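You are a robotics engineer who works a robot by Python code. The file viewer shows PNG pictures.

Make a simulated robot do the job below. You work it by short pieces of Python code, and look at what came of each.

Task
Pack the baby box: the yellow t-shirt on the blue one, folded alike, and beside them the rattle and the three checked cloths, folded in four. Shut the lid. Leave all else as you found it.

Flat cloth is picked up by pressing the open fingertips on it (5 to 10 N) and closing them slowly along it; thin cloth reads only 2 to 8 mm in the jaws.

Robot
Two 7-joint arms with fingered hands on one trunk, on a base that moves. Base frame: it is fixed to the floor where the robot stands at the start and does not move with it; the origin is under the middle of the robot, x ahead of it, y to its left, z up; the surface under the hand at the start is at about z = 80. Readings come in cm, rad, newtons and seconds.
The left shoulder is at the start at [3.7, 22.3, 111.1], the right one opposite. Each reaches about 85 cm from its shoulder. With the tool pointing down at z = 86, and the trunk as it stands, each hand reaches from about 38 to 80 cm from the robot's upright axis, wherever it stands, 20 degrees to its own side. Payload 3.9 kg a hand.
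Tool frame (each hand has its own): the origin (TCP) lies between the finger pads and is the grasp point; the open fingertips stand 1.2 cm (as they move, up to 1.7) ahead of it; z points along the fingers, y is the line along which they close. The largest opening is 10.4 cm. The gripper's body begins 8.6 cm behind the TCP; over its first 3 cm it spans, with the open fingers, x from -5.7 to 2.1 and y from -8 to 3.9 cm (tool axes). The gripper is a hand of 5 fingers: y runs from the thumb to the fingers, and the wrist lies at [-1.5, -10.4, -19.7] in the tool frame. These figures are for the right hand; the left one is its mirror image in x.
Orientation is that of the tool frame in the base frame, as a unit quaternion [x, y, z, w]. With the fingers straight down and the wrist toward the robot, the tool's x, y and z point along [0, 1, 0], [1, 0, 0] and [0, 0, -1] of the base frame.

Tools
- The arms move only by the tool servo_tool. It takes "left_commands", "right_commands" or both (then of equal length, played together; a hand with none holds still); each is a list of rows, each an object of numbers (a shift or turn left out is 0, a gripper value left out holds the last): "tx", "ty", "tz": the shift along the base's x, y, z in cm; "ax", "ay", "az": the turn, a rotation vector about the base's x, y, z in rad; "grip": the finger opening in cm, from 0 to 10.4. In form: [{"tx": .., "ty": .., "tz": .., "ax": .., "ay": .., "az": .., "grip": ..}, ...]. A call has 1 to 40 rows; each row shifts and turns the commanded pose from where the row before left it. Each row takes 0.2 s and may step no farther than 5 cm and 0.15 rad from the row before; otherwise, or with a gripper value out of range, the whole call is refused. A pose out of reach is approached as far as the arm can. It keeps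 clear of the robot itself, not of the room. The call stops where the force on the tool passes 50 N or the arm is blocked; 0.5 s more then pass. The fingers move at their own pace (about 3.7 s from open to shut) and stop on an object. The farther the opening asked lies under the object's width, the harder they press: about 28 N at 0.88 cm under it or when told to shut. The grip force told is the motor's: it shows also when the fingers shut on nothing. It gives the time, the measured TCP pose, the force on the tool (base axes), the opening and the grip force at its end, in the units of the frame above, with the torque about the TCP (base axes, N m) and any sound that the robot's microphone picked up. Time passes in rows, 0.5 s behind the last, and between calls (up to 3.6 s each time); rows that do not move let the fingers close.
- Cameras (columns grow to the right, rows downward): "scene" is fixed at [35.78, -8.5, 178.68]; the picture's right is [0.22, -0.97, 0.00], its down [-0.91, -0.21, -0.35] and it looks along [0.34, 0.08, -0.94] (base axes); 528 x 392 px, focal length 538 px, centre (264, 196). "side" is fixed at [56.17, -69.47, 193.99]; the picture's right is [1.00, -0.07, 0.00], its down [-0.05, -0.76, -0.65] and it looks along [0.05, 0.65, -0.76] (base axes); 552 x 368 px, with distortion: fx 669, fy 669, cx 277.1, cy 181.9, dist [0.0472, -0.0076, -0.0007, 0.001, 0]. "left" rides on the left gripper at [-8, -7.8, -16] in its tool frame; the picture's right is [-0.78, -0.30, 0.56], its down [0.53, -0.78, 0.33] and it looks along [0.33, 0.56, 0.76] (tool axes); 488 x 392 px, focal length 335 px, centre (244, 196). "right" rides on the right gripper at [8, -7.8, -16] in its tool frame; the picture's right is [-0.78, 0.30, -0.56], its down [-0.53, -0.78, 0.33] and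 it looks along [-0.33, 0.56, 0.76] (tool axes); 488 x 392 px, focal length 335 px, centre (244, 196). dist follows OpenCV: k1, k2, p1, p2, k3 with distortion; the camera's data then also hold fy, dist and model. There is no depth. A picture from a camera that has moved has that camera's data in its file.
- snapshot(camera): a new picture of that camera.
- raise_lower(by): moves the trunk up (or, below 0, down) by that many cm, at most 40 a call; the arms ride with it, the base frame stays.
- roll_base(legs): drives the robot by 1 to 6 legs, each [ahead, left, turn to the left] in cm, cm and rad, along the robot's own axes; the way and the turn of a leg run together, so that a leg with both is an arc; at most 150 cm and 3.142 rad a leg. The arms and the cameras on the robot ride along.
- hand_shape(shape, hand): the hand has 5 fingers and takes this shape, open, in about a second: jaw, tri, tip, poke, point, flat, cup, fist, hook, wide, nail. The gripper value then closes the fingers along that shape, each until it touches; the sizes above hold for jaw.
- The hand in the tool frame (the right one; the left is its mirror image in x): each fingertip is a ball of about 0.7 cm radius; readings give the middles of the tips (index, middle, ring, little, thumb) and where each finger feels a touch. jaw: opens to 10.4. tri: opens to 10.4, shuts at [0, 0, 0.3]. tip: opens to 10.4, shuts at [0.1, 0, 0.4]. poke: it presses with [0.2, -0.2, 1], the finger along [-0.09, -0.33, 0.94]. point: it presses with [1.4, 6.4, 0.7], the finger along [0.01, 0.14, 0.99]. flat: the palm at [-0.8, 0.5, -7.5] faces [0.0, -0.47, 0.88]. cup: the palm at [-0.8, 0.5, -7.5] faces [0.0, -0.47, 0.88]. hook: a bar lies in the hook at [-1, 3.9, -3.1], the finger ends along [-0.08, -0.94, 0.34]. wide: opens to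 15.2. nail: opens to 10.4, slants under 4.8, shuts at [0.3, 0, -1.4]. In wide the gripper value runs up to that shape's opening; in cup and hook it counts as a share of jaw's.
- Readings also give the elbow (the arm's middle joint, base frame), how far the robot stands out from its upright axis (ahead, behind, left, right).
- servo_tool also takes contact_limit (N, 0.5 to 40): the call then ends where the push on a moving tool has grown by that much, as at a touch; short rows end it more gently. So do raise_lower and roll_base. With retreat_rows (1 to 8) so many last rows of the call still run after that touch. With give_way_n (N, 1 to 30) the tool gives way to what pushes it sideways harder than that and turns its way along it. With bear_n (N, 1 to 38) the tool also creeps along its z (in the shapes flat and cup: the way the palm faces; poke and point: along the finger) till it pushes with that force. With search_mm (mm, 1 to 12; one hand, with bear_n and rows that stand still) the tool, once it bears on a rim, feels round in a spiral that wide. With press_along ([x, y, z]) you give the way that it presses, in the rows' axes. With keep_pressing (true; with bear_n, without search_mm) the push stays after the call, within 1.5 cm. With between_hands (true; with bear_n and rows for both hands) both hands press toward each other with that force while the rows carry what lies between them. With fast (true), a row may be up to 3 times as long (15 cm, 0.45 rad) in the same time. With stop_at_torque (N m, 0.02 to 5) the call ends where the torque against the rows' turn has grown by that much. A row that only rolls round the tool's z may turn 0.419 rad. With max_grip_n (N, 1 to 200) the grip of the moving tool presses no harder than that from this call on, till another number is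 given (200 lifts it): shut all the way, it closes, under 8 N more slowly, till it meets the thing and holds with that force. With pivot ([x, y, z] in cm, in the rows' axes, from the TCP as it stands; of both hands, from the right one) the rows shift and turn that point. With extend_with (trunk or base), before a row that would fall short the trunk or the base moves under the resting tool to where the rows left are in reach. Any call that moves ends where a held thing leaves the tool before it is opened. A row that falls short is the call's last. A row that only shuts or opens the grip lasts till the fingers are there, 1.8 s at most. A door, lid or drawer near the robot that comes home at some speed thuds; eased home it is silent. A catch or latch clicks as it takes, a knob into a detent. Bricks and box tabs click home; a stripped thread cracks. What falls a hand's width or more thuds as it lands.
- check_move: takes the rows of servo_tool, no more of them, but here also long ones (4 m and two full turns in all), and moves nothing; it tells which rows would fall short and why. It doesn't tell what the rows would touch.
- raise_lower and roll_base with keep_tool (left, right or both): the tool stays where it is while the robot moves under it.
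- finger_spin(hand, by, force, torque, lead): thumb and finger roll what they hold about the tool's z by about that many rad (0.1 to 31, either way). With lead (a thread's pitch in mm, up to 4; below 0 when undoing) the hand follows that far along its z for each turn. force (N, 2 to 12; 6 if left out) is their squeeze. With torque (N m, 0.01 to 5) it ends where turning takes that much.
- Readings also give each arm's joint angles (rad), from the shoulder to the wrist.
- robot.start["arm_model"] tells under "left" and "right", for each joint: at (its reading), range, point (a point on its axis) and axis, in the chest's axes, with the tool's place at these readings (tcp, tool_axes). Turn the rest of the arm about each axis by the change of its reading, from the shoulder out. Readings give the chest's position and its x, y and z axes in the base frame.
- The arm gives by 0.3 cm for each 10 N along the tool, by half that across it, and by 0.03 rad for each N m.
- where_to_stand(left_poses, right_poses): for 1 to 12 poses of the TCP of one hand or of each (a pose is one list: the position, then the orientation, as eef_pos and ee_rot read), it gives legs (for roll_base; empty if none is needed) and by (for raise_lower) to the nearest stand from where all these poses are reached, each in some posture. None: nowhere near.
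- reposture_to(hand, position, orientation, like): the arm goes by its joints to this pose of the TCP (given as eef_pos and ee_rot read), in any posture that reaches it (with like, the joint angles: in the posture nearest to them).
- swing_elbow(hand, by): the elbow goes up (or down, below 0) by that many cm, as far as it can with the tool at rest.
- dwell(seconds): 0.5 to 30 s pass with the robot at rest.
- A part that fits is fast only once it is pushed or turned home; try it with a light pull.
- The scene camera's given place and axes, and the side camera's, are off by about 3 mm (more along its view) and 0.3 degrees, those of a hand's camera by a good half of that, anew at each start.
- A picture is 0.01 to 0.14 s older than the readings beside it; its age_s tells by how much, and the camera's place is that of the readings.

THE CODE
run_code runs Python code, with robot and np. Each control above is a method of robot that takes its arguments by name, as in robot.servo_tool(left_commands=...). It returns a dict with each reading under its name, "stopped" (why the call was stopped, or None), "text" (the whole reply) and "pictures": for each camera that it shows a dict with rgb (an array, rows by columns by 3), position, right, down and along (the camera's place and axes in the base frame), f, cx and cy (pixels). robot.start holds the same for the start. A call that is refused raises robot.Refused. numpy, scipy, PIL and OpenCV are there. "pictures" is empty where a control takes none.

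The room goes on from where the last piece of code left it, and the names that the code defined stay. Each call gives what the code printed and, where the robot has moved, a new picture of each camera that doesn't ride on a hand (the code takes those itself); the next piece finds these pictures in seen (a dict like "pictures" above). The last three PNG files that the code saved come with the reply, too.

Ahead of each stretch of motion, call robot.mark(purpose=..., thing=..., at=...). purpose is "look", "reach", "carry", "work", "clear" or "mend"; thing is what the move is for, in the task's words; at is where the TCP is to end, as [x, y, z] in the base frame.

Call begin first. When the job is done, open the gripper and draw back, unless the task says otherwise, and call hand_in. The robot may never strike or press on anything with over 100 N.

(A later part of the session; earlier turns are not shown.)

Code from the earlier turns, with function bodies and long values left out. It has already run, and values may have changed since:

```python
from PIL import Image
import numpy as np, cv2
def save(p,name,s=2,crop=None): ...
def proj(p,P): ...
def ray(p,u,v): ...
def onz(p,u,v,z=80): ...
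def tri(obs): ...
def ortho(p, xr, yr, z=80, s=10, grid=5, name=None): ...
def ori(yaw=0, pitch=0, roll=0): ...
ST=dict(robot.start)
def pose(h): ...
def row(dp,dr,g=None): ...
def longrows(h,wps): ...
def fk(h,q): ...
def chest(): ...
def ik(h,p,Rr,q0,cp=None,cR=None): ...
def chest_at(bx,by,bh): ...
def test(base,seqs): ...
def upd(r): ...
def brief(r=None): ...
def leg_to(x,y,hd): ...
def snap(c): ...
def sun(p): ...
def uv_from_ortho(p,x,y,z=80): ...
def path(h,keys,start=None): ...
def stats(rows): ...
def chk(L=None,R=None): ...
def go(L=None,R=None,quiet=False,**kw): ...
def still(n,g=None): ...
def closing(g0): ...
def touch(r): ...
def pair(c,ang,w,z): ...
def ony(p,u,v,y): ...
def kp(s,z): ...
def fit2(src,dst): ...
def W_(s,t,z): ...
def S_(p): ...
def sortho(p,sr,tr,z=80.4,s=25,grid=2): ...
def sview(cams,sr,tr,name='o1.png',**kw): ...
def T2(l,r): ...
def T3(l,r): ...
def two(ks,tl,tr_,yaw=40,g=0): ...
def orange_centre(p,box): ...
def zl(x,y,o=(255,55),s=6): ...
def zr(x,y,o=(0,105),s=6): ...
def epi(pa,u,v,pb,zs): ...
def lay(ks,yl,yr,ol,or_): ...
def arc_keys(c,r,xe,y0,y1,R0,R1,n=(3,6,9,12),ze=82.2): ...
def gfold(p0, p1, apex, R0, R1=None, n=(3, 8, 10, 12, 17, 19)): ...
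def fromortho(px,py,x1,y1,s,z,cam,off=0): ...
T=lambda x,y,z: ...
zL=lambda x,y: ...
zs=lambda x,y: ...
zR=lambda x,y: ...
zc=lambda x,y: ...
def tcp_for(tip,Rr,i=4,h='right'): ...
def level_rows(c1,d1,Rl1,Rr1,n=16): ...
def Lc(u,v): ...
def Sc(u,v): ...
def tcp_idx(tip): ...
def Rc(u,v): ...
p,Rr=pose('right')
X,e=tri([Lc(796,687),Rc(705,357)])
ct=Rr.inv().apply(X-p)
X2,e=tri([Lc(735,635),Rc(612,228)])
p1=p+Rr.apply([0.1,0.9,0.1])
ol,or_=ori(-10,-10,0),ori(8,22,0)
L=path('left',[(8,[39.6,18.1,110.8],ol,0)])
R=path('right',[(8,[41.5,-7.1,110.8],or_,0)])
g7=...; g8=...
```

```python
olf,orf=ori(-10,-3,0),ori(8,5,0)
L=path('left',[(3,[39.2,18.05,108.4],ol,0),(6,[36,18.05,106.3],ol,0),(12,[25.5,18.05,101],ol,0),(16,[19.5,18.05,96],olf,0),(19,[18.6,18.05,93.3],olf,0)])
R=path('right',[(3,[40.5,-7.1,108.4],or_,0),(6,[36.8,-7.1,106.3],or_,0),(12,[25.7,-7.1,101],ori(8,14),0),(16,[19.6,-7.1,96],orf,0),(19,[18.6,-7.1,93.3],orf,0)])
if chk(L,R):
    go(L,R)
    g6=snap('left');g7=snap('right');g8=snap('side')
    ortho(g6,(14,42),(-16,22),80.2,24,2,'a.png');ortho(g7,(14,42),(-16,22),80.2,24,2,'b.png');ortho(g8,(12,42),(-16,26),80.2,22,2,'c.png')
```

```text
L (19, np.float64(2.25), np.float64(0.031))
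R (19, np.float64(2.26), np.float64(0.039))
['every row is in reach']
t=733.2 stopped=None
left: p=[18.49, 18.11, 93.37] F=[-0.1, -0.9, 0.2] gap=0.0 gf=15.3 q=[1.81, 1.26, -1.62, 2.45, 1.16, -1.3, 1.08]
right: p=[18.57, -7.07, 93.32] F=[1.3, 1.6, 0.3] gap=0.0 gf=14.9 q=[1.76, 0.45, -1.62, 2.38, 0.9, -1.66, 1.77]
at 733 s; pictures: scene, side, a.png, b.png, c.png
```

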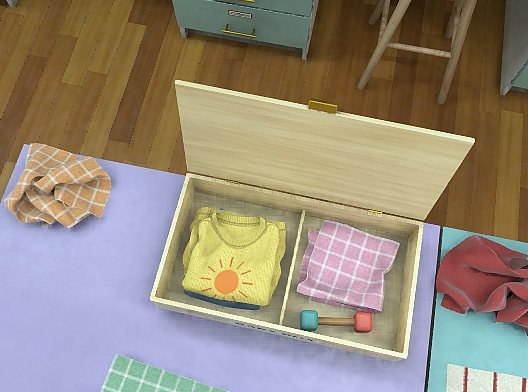

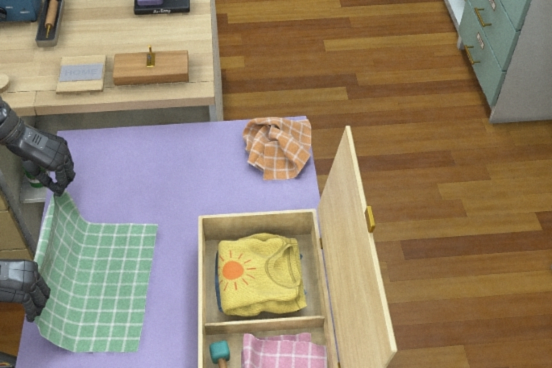

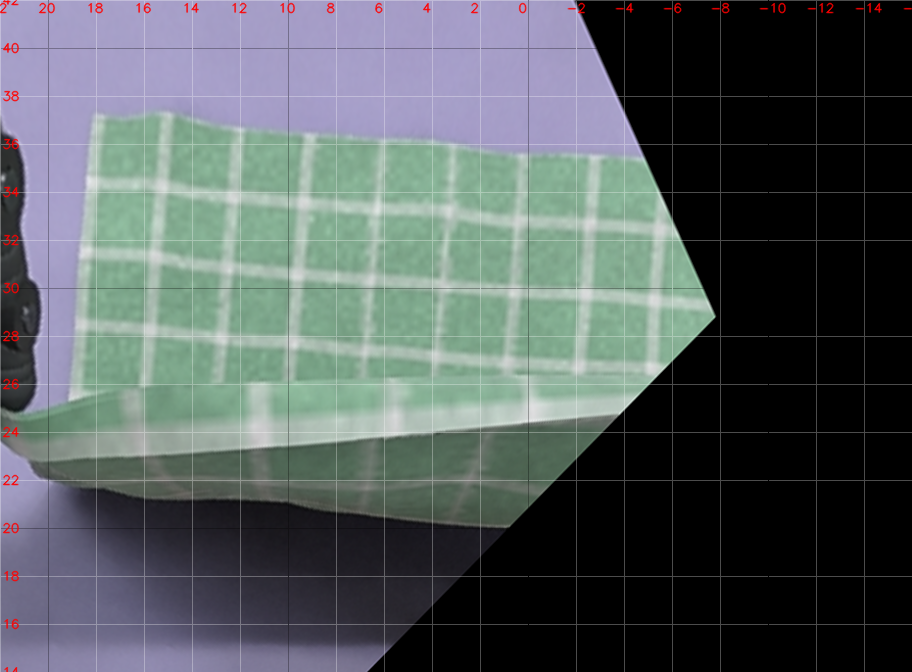

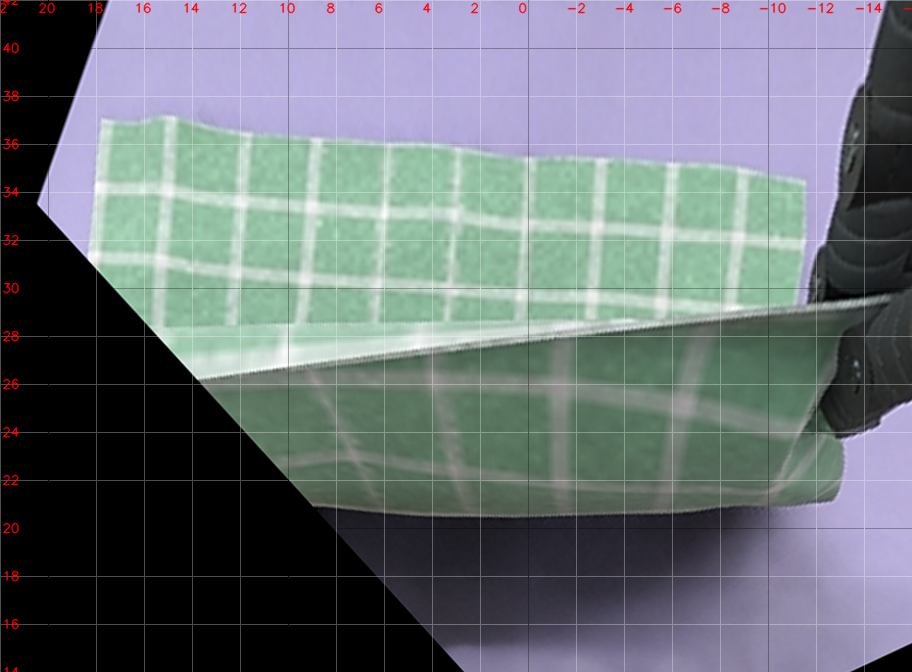

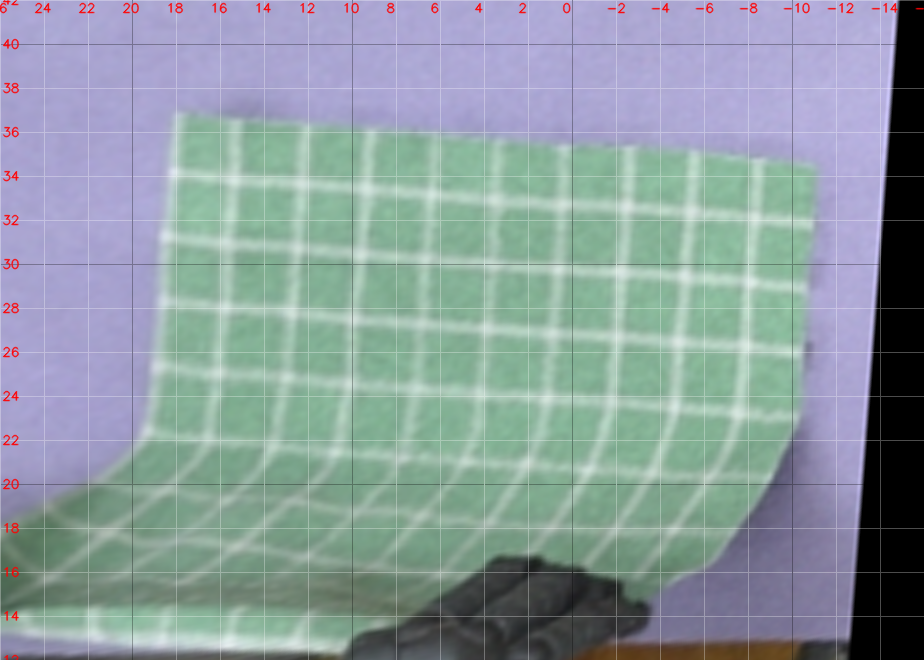

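```python
ol2,or2=ori(-12,-18,0),ori(0,-15,0)
L=path('left',[(3,[21.0,18.05,91.8],olf,0),(9,[27.5,17.9,86.8],ori(-11,-10,0),0),(14,[32.4,17.8,83.0],ol2,0),(16,[33.4,17.75,82.2],ol2,0)])
R=path('right',[(3,[19.3,-7.1,90.6],orf,0),(9,[24.7,-7.1,86.3],ori(4,-6,0),0),(14,[28.9,-7.15,82.9],or2,0),(16,[29.8,-7.2,82.2],or2,0)])
if chk(L,R):
    robot.mark(purpose="work",thing="green checked cloth",at=[29.8,-7.2,82.2])
    go(L,R)
    g6=snap('left');g7=snap('right');g8=snap('side')
    save(g6,'a.png',2);save(g7,'b.png',2);ortho(g8,(14,46),(-16,26),80.6,22,2,'c.png')
```

```text
L (16, np.float64(1.45), np.float64(0.028))
R (16, np.float64(1.27), np.float64(0.034))
['every row is in reach']
t=737.1 stopped=None
left: p=[33.49, 17.66, 82.24] F=[-0.2, -1.0, 1.4] gap=0.0 gf=14.6 q=[1.64, 0.82, -1.74, 1.65, 1.32, -1.12, 0.7]
right: p=[29.83, -7.23, 82.25] F=[1.1, 1.7, 0.9] gap=0.0 gf=15.3 q=[1.58, 0.39, -1.68, 1.71, 1.09, -1.36, 1.4]
at 737 s; pictures: scene, side, a.png, b.png, c.png
```

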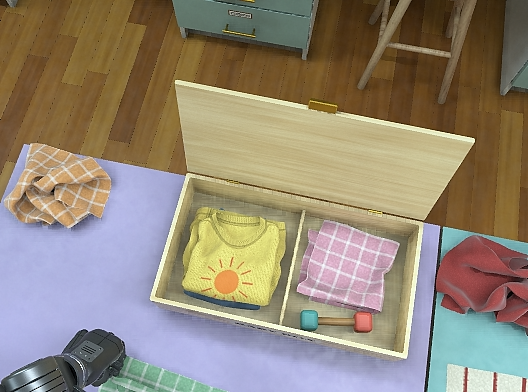

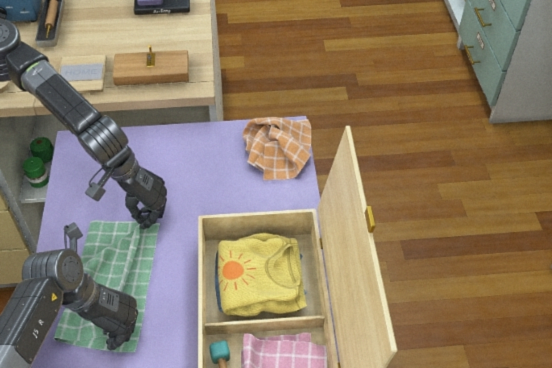

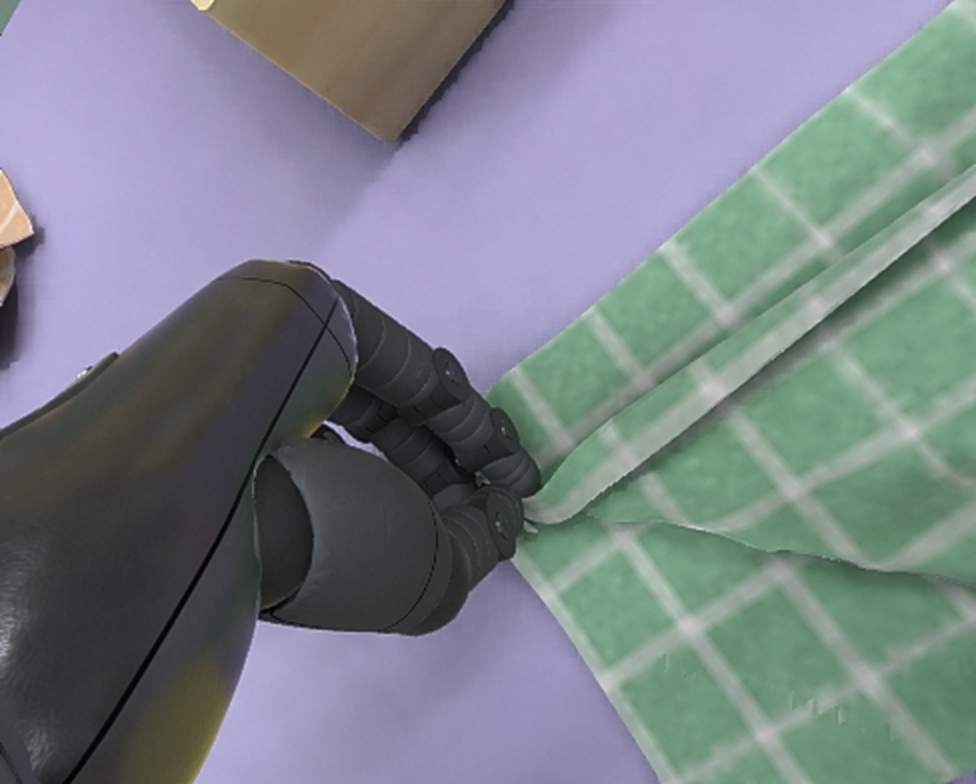

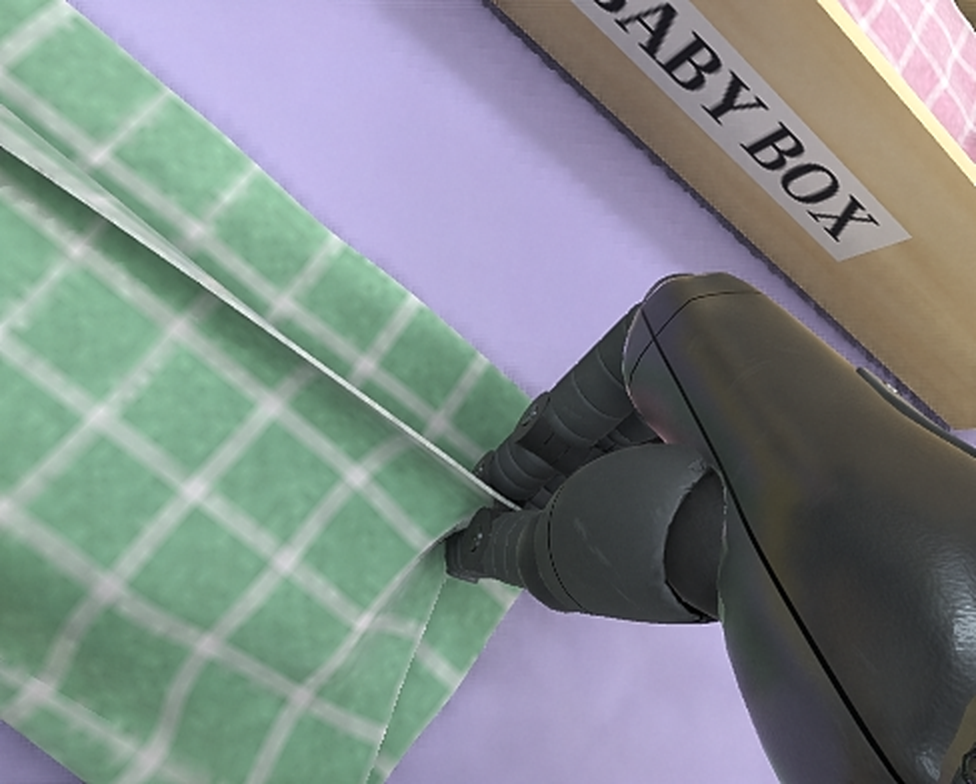

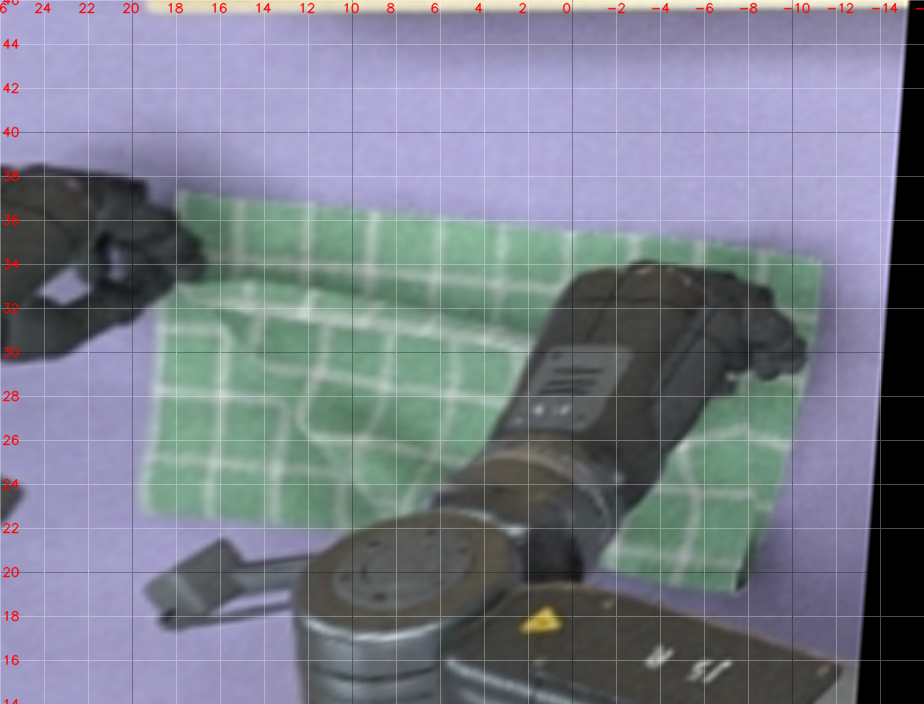

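```python
L=path('left',[(5,[33.6,17.3,82.4],ol2,0)])
R=path('right',[(3,[31.0,-7.6,82.6],or2,0),(5,[31.7,-7.8,82.4],or2,0)])
go(L,R)
g6=snap('left');g7=snap('right');g8=snap('side')
save(g6,'a.png',2);save(g7,'b.png',2);ortho(g8,(14,46),(-16,26),80.6,22,2,'c.png')
```

```text
t=738.8 stopped=None
left: p=[33.54, 17.38, 82.36] F=[-0.3, -1.1, 0.4] gap=0.0 gf=14.6 q=[1.64, 0.81, -1.74, 1.65, 1.32, -1.13, 0.69]
right: p=[31.69, -7.75, 82.43] F=[1.3, 1.8, 0.6] gap=0.0 gf=14.6 q=[1.58, 0.39, -1.67, 1.65, 1.11, -1.34, 1.34]
at 739 s; pictures: scene, side, a.png, b.png, c.png
```

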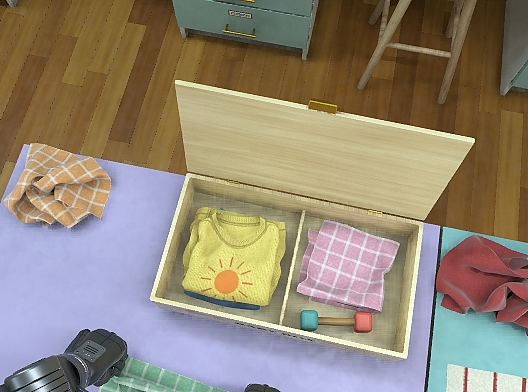

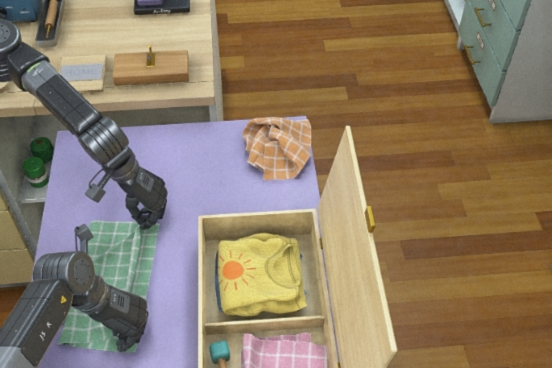

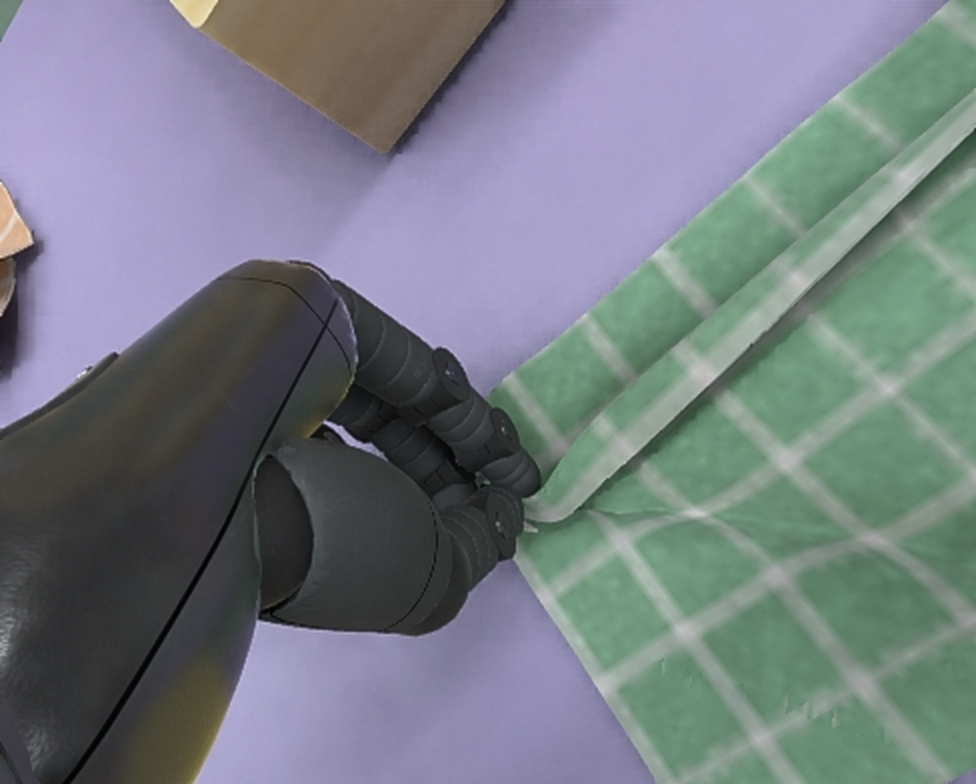

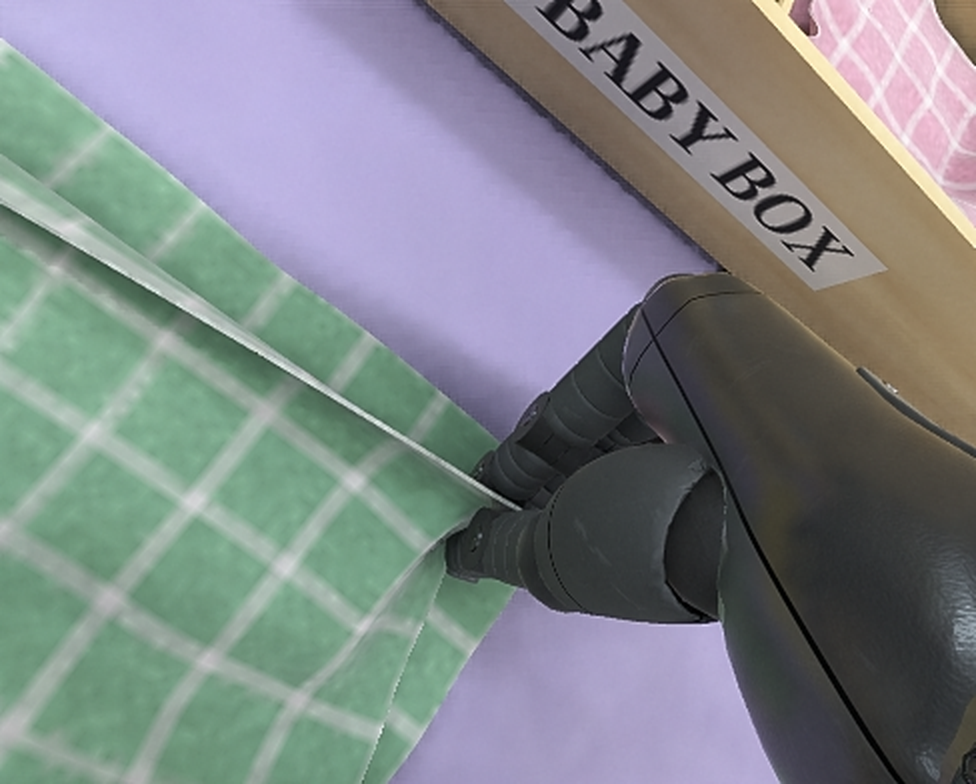

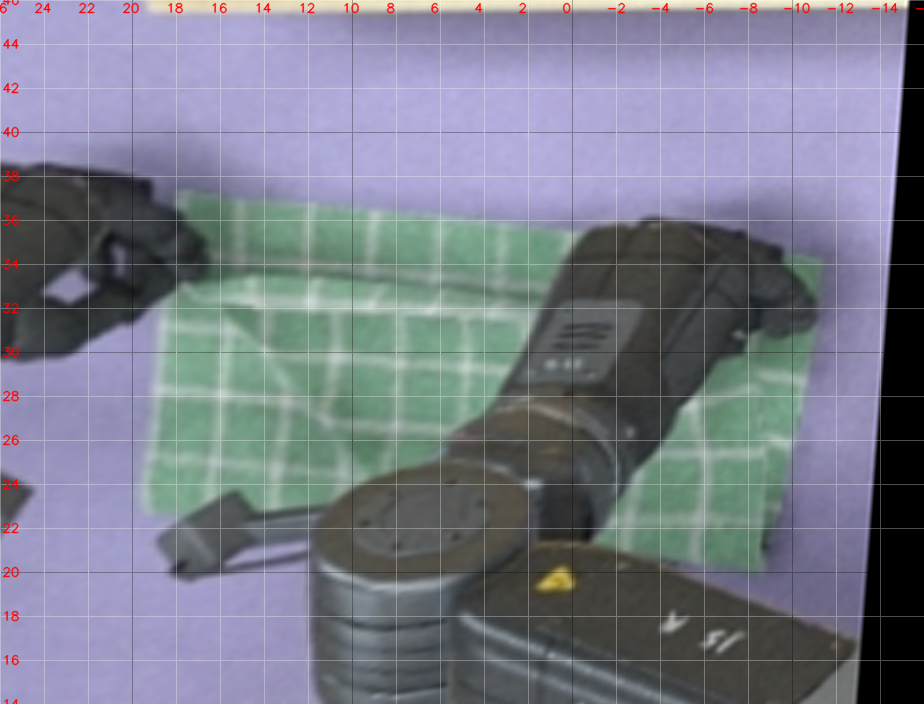

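```python
L=path('left',[(5,[35.0,17.2,82.25],ori(-12,-14),2.6),(11,[39.2,16.8,81.9],ori(-12,0),2.6),(14,[39.4,16.4,86.5],ori(-20,0),2.8)])
R=path('right',[(5,[33.1,-7.9,82.25],ori(0,-12),2.6),(11,[36.9,-8.2,82.0],ori(0,0),2.6),(14,[36.6,-8.3,86.5],ori(12,0),2.8)])
robot.mark(purpose="clear",thing="green checked cloth",at=[36.6,-8.3,86.5])
go(L,R)
g6=snap('left');g7=snap('right');g8=snap('side')
save(g6,'a.png',2);save(g7,'b.png',2);ortho(g8,(14,46),(-16,26),80.6,22,2,'c.png')
```

```text
t=742.0 stopped=None
left: p=[39.38, 16.37, 86.54] F=[-0.2, -0.5, 0.2] gap=2.79 gf=0.1 q=[1.65, 0.86, -1.7, 1.66, 1.21, -0.87, 0.59]
right: p=[36.54, -8.35, 86.49] F=[0.9, 1.2, 0.3] gap=2.86 gf=0.2 q=[1.66, 0.47, -1.7, 1.7, 0.94, -1.15, 1.2]
at 742 s; pictures: scene, side, a.png, b.png, c.png
```

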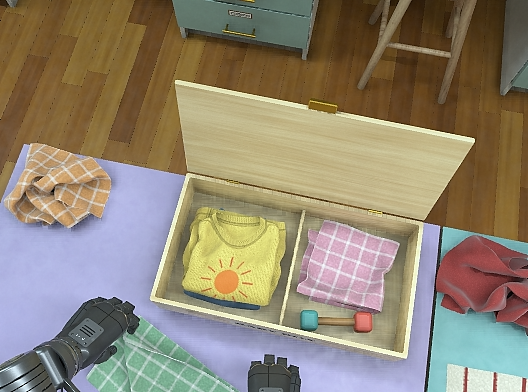

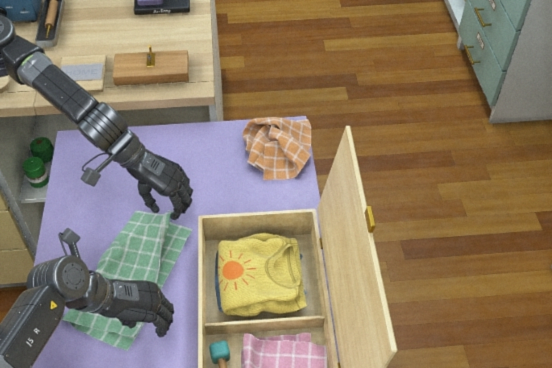

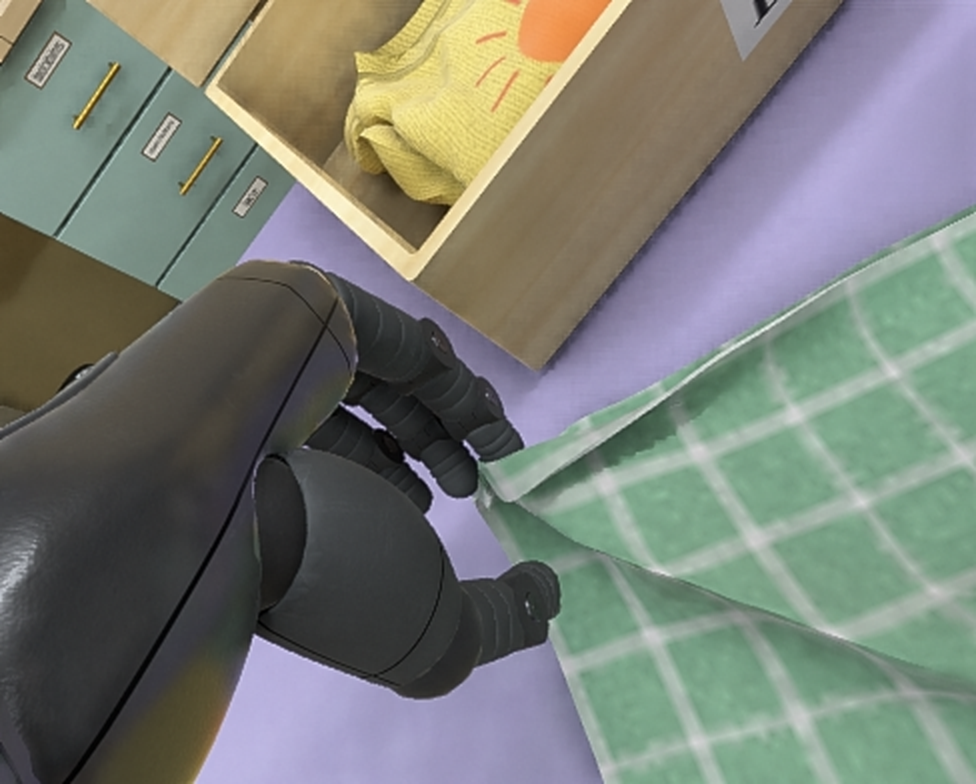

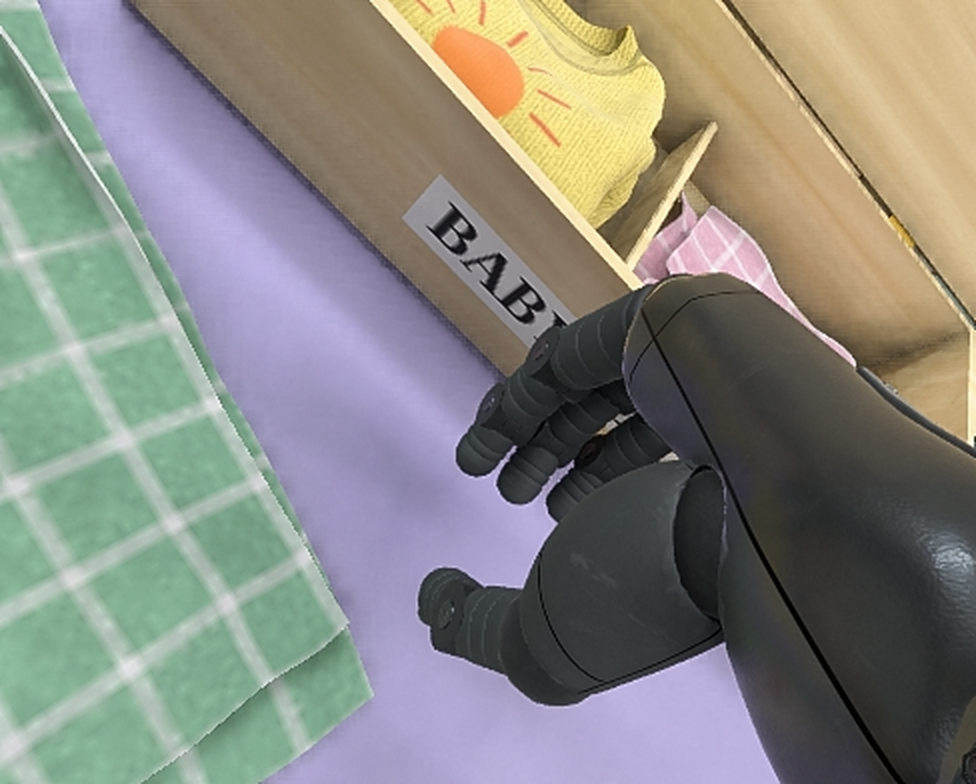

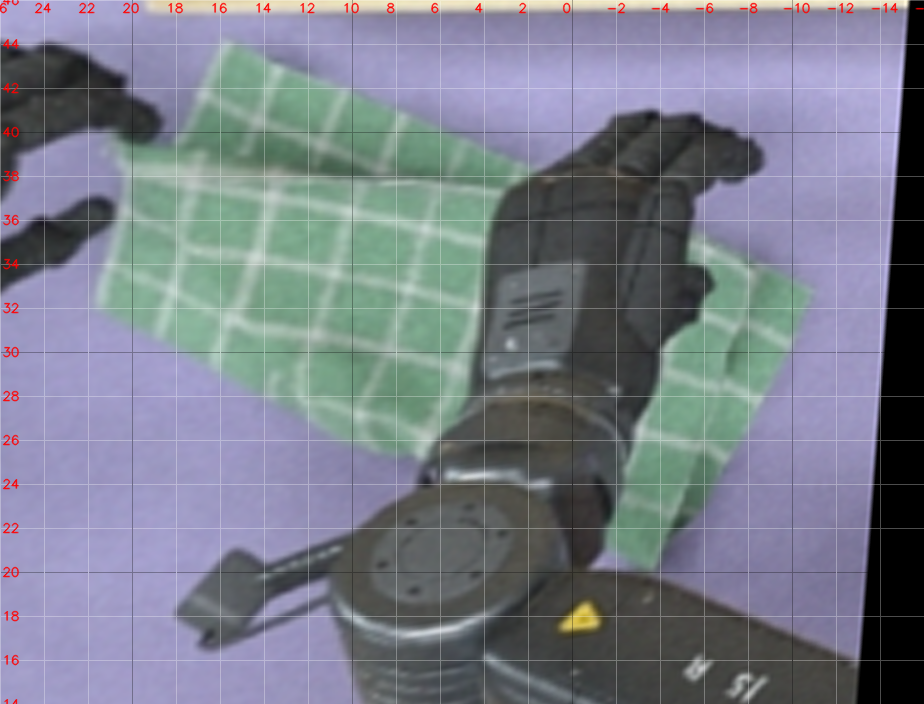

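```python
g6=snap('left');g8=snap('side');g9=snap('scene')
save(g6,'a.png',9,(200,190,310,290));save(g8,'b.png',12,(130,180,205,250));save(g9,'c.png',7,(70,280,210,392))
print(ST['left_fingertips'],ST.get('left_touch'))
```

```text
[[-0.6, 2.04, 0.41], [1.05, 2.16, 0.43], [2.89, 2.06, 0.0], [4.33, 2.37, -1.16], [0.0, -2.23, 0.4]] [[-0.98, 0.92, 1.06], [0.67, 0.73, 1.06], None, None, None]
at 742 s; pictures: a.png, b.png, c.png
```

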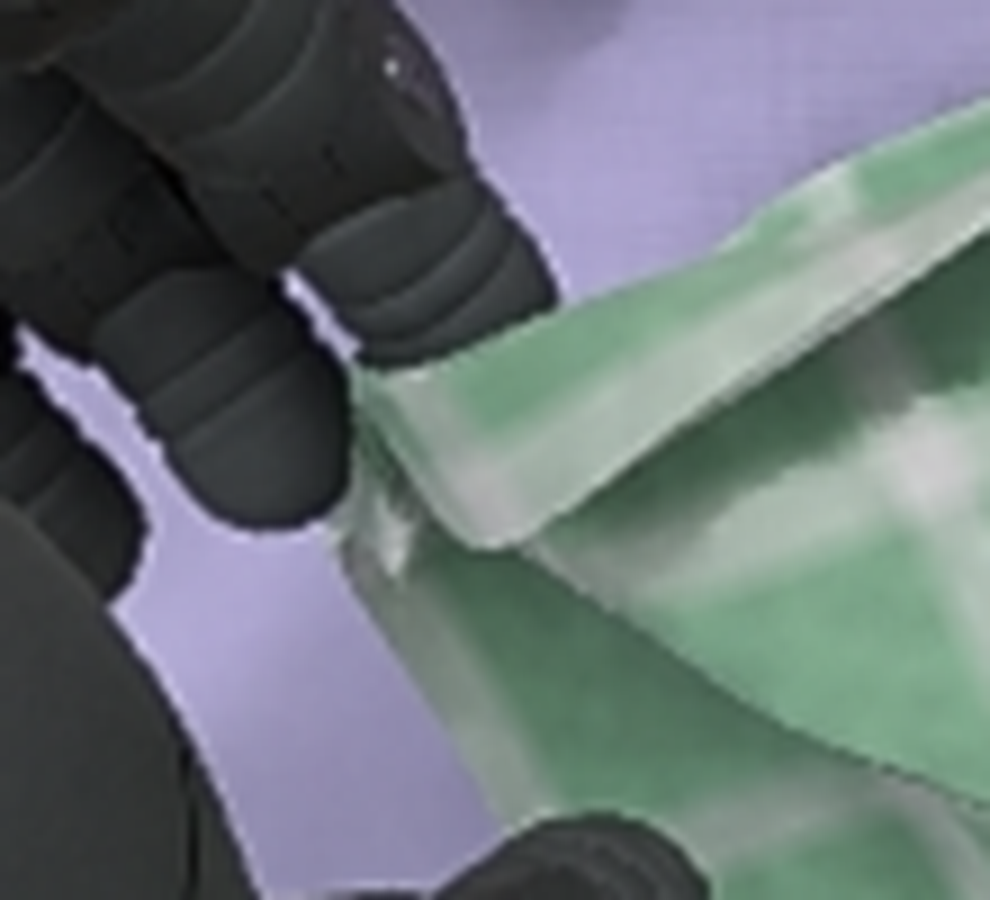

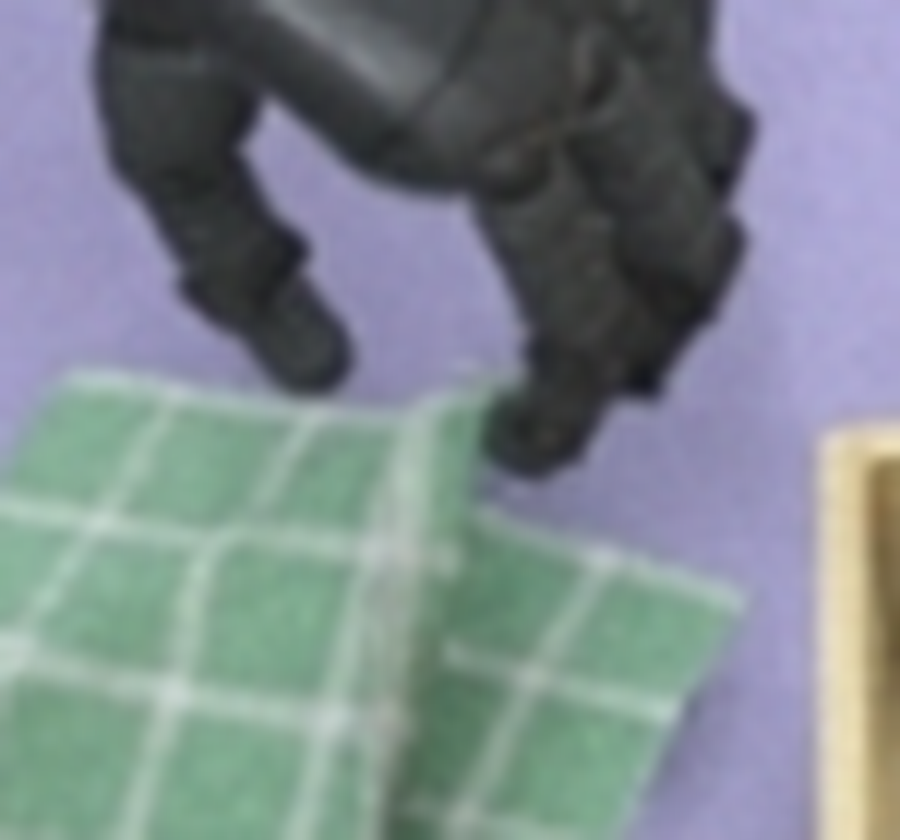

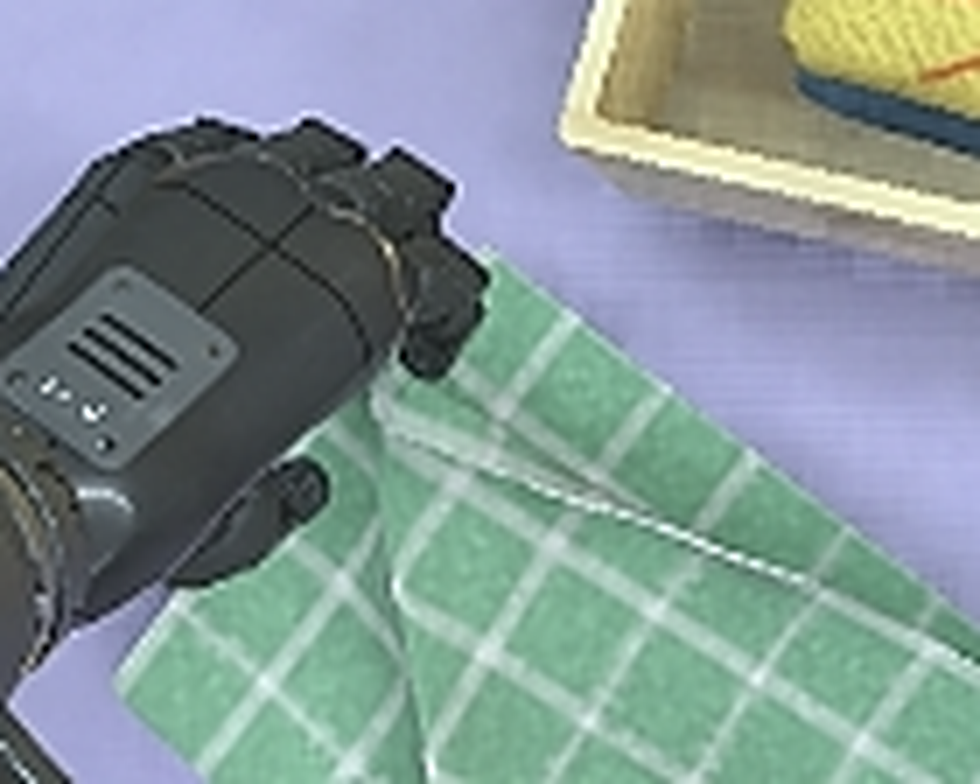

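```python
oW=ori(-18,12)
robot.mark(purpose="mend",thing="green checked cloth",at=[36.7,17,82.3])
go(path('left',[(5,[39.2,16.3,82.2],oW,2.8)]),quiet=True)
go(still(4),bear_n=5,press_along=[0,0,-1])
n=11;yv=oW.apply([0,1,0])
thumb_shift=-5.4*np.array([np.cos(np.radians(-14)),np.sin(np.radians(-14)),0])
d=thumb_shift+2.7*yv
go([row(d/n,[0,0,0],2.8+5.4*(i+1)/n) for i in range(n)],bear_n=5,press_along=[0,0,-1])
g6=snap('left');g8=snap('side')
save(g6,'a.png',2);save(g8,'b.png',6,(50,180,210,360))
```

```text
t=744.7 stopped=None
left: p=[39.21, 16.33, 81.79] F=[-1.1, 0.2, 5.4] gap=2.86 gf=0.1 q=[1.46, 0.93, -1.68, 1.76, 0.72, -0.67, 0.94]
right: p=[36.51, -8.35, 86.48] F=[0.9, 1.2, 0.7] gap=2.86 gf=0.0 q=[1.66, 0.47, -1.7, 1.7, 0.94, -1.15, 1.2]
t=747.4 stopped=None
left: p=[36.55, 16.73, 82.3] F=[0.6, -0.7, 4.4] gap=8.47 gf=0.0 q=[1.45, 1.0, -1.66, 1.87, 0.68, -0.71, 0.97]
right: p=[36.54, -8.34, 86.47] F=[1.3, 1.0, 0.8] gap=2.86 gf=0.1 q=[1.66, 0.47, -1.7, 1.7, 0.94, -1.15, 1.2]
at 747 s; pictures: scene, side, a.png, b.png
```

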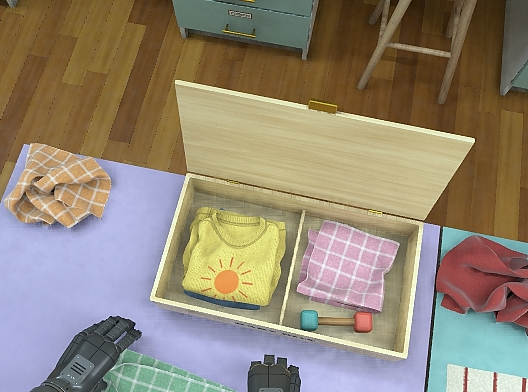

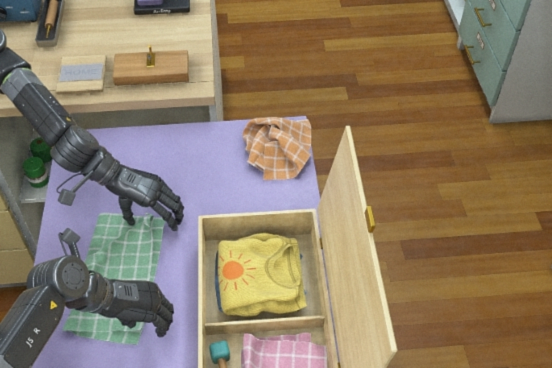

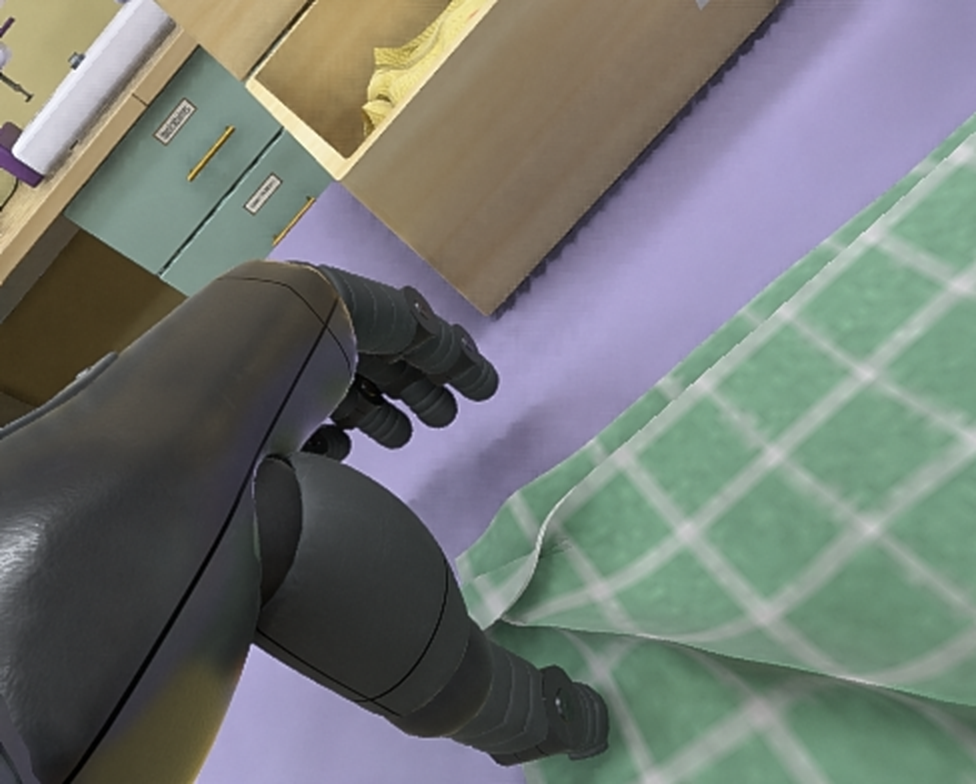

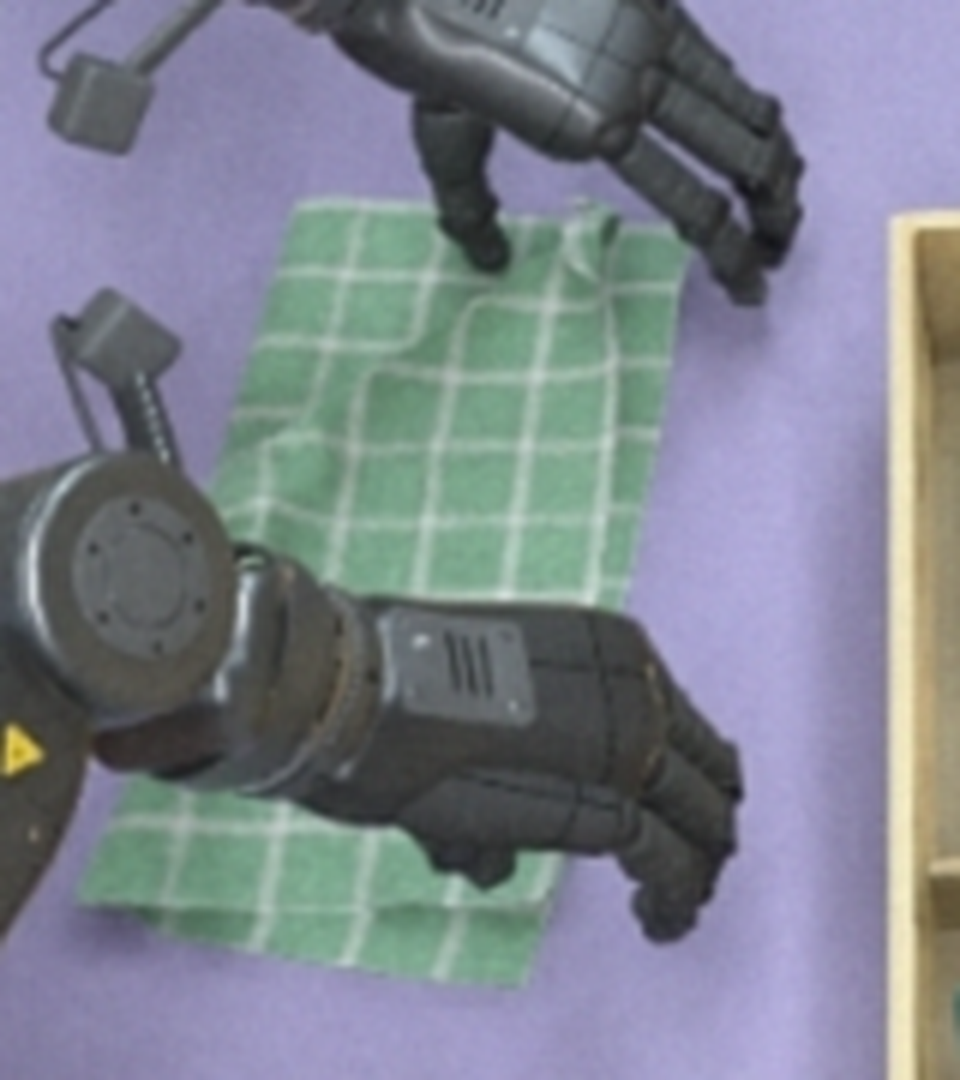

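```python
def Sc(u,v): return (g8,50+u/6,180+v/6)
for n,uv,z in [('B_right',(527,985),80.2),('T_right',(548,902),80.8),('tube_r',(80,902),80.8),('B_mid',(255,950),80.2),('T_mid',(270,908),80.6),('B_left',(690,232),80.3),('tube_l',(297,203),80.8),('T_left',(600,205),81.5)]: print(n,np.round(onz(*Sc(*uv),z),1))
oL2,oR2=ori(-100,-1),ori(81,5)
L=path('left',[(3,[36.4,16.2,87],ori(-24,8),5.0),(10,[34,5,89],ori(-66,2),3.2),(17,[31.3,-6.6,86],oL2,3.2)])
R=still(2,3.0)+path('right',[(7,[26,-8.3,88],ori(50,2),3.0),(15,[21.4,-5.6,86],oR2,3.0)])
if chk(L,R):
    robot.mark(purpose="reach",thing="green checked cloth",at=[31.3,-7.2,81.4])
    go(L,R)
    g6=snap('left');g7=snap('right');g8=snap('side')
    a=ortho(g6,(16,38),(-14,4),80.4,36,2);b=ortho(g7,(16,38),(-14,4),80.4,36,2)
    Image.fromarray(np.hstack([a,b])).save('a.png');save(g7,'b.png',2);save(g8,'c.png',8,(50,270,170,368))
```

```text
B_right [34.5 -9.6 80.2]
T_right [35.1 -7.1 80.8]
tube_r [20.6 -6.1 80.8]
B_mid [26.  -7.8 80.2]
T_mid [26.4 -6.6 80.6]
B_left [38.3 19.3 80.3]
tube_l [24.4 21.2 80.8]
T_left [35.3 19.8 81.5]
L (17, np.float64(2.08), np.float64(0.106))
R (17, np.float64(1.95), np.float64(0.094))
['every row is in reach']
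t=751.5 stopped=None
left: p=[31.22, -6.7, 85.77] F=[-0.1, -0.3, 0.2] gap=3.08 gf=0.1 q=[1.56, 0.35, -1.57, 1.33, 1.96, -1.07, -0.9]
right: p=[21.44, -5.67, 86.06] F=[1.1, 1.0, 0.4] gap=3.04 gf=0.0 q=[1.63, 0.7, -1.74, 1.99, 1.59, -0.67, -0.17]
at 751 s; pictures: scene, side, a.png, b.png, c.png
```

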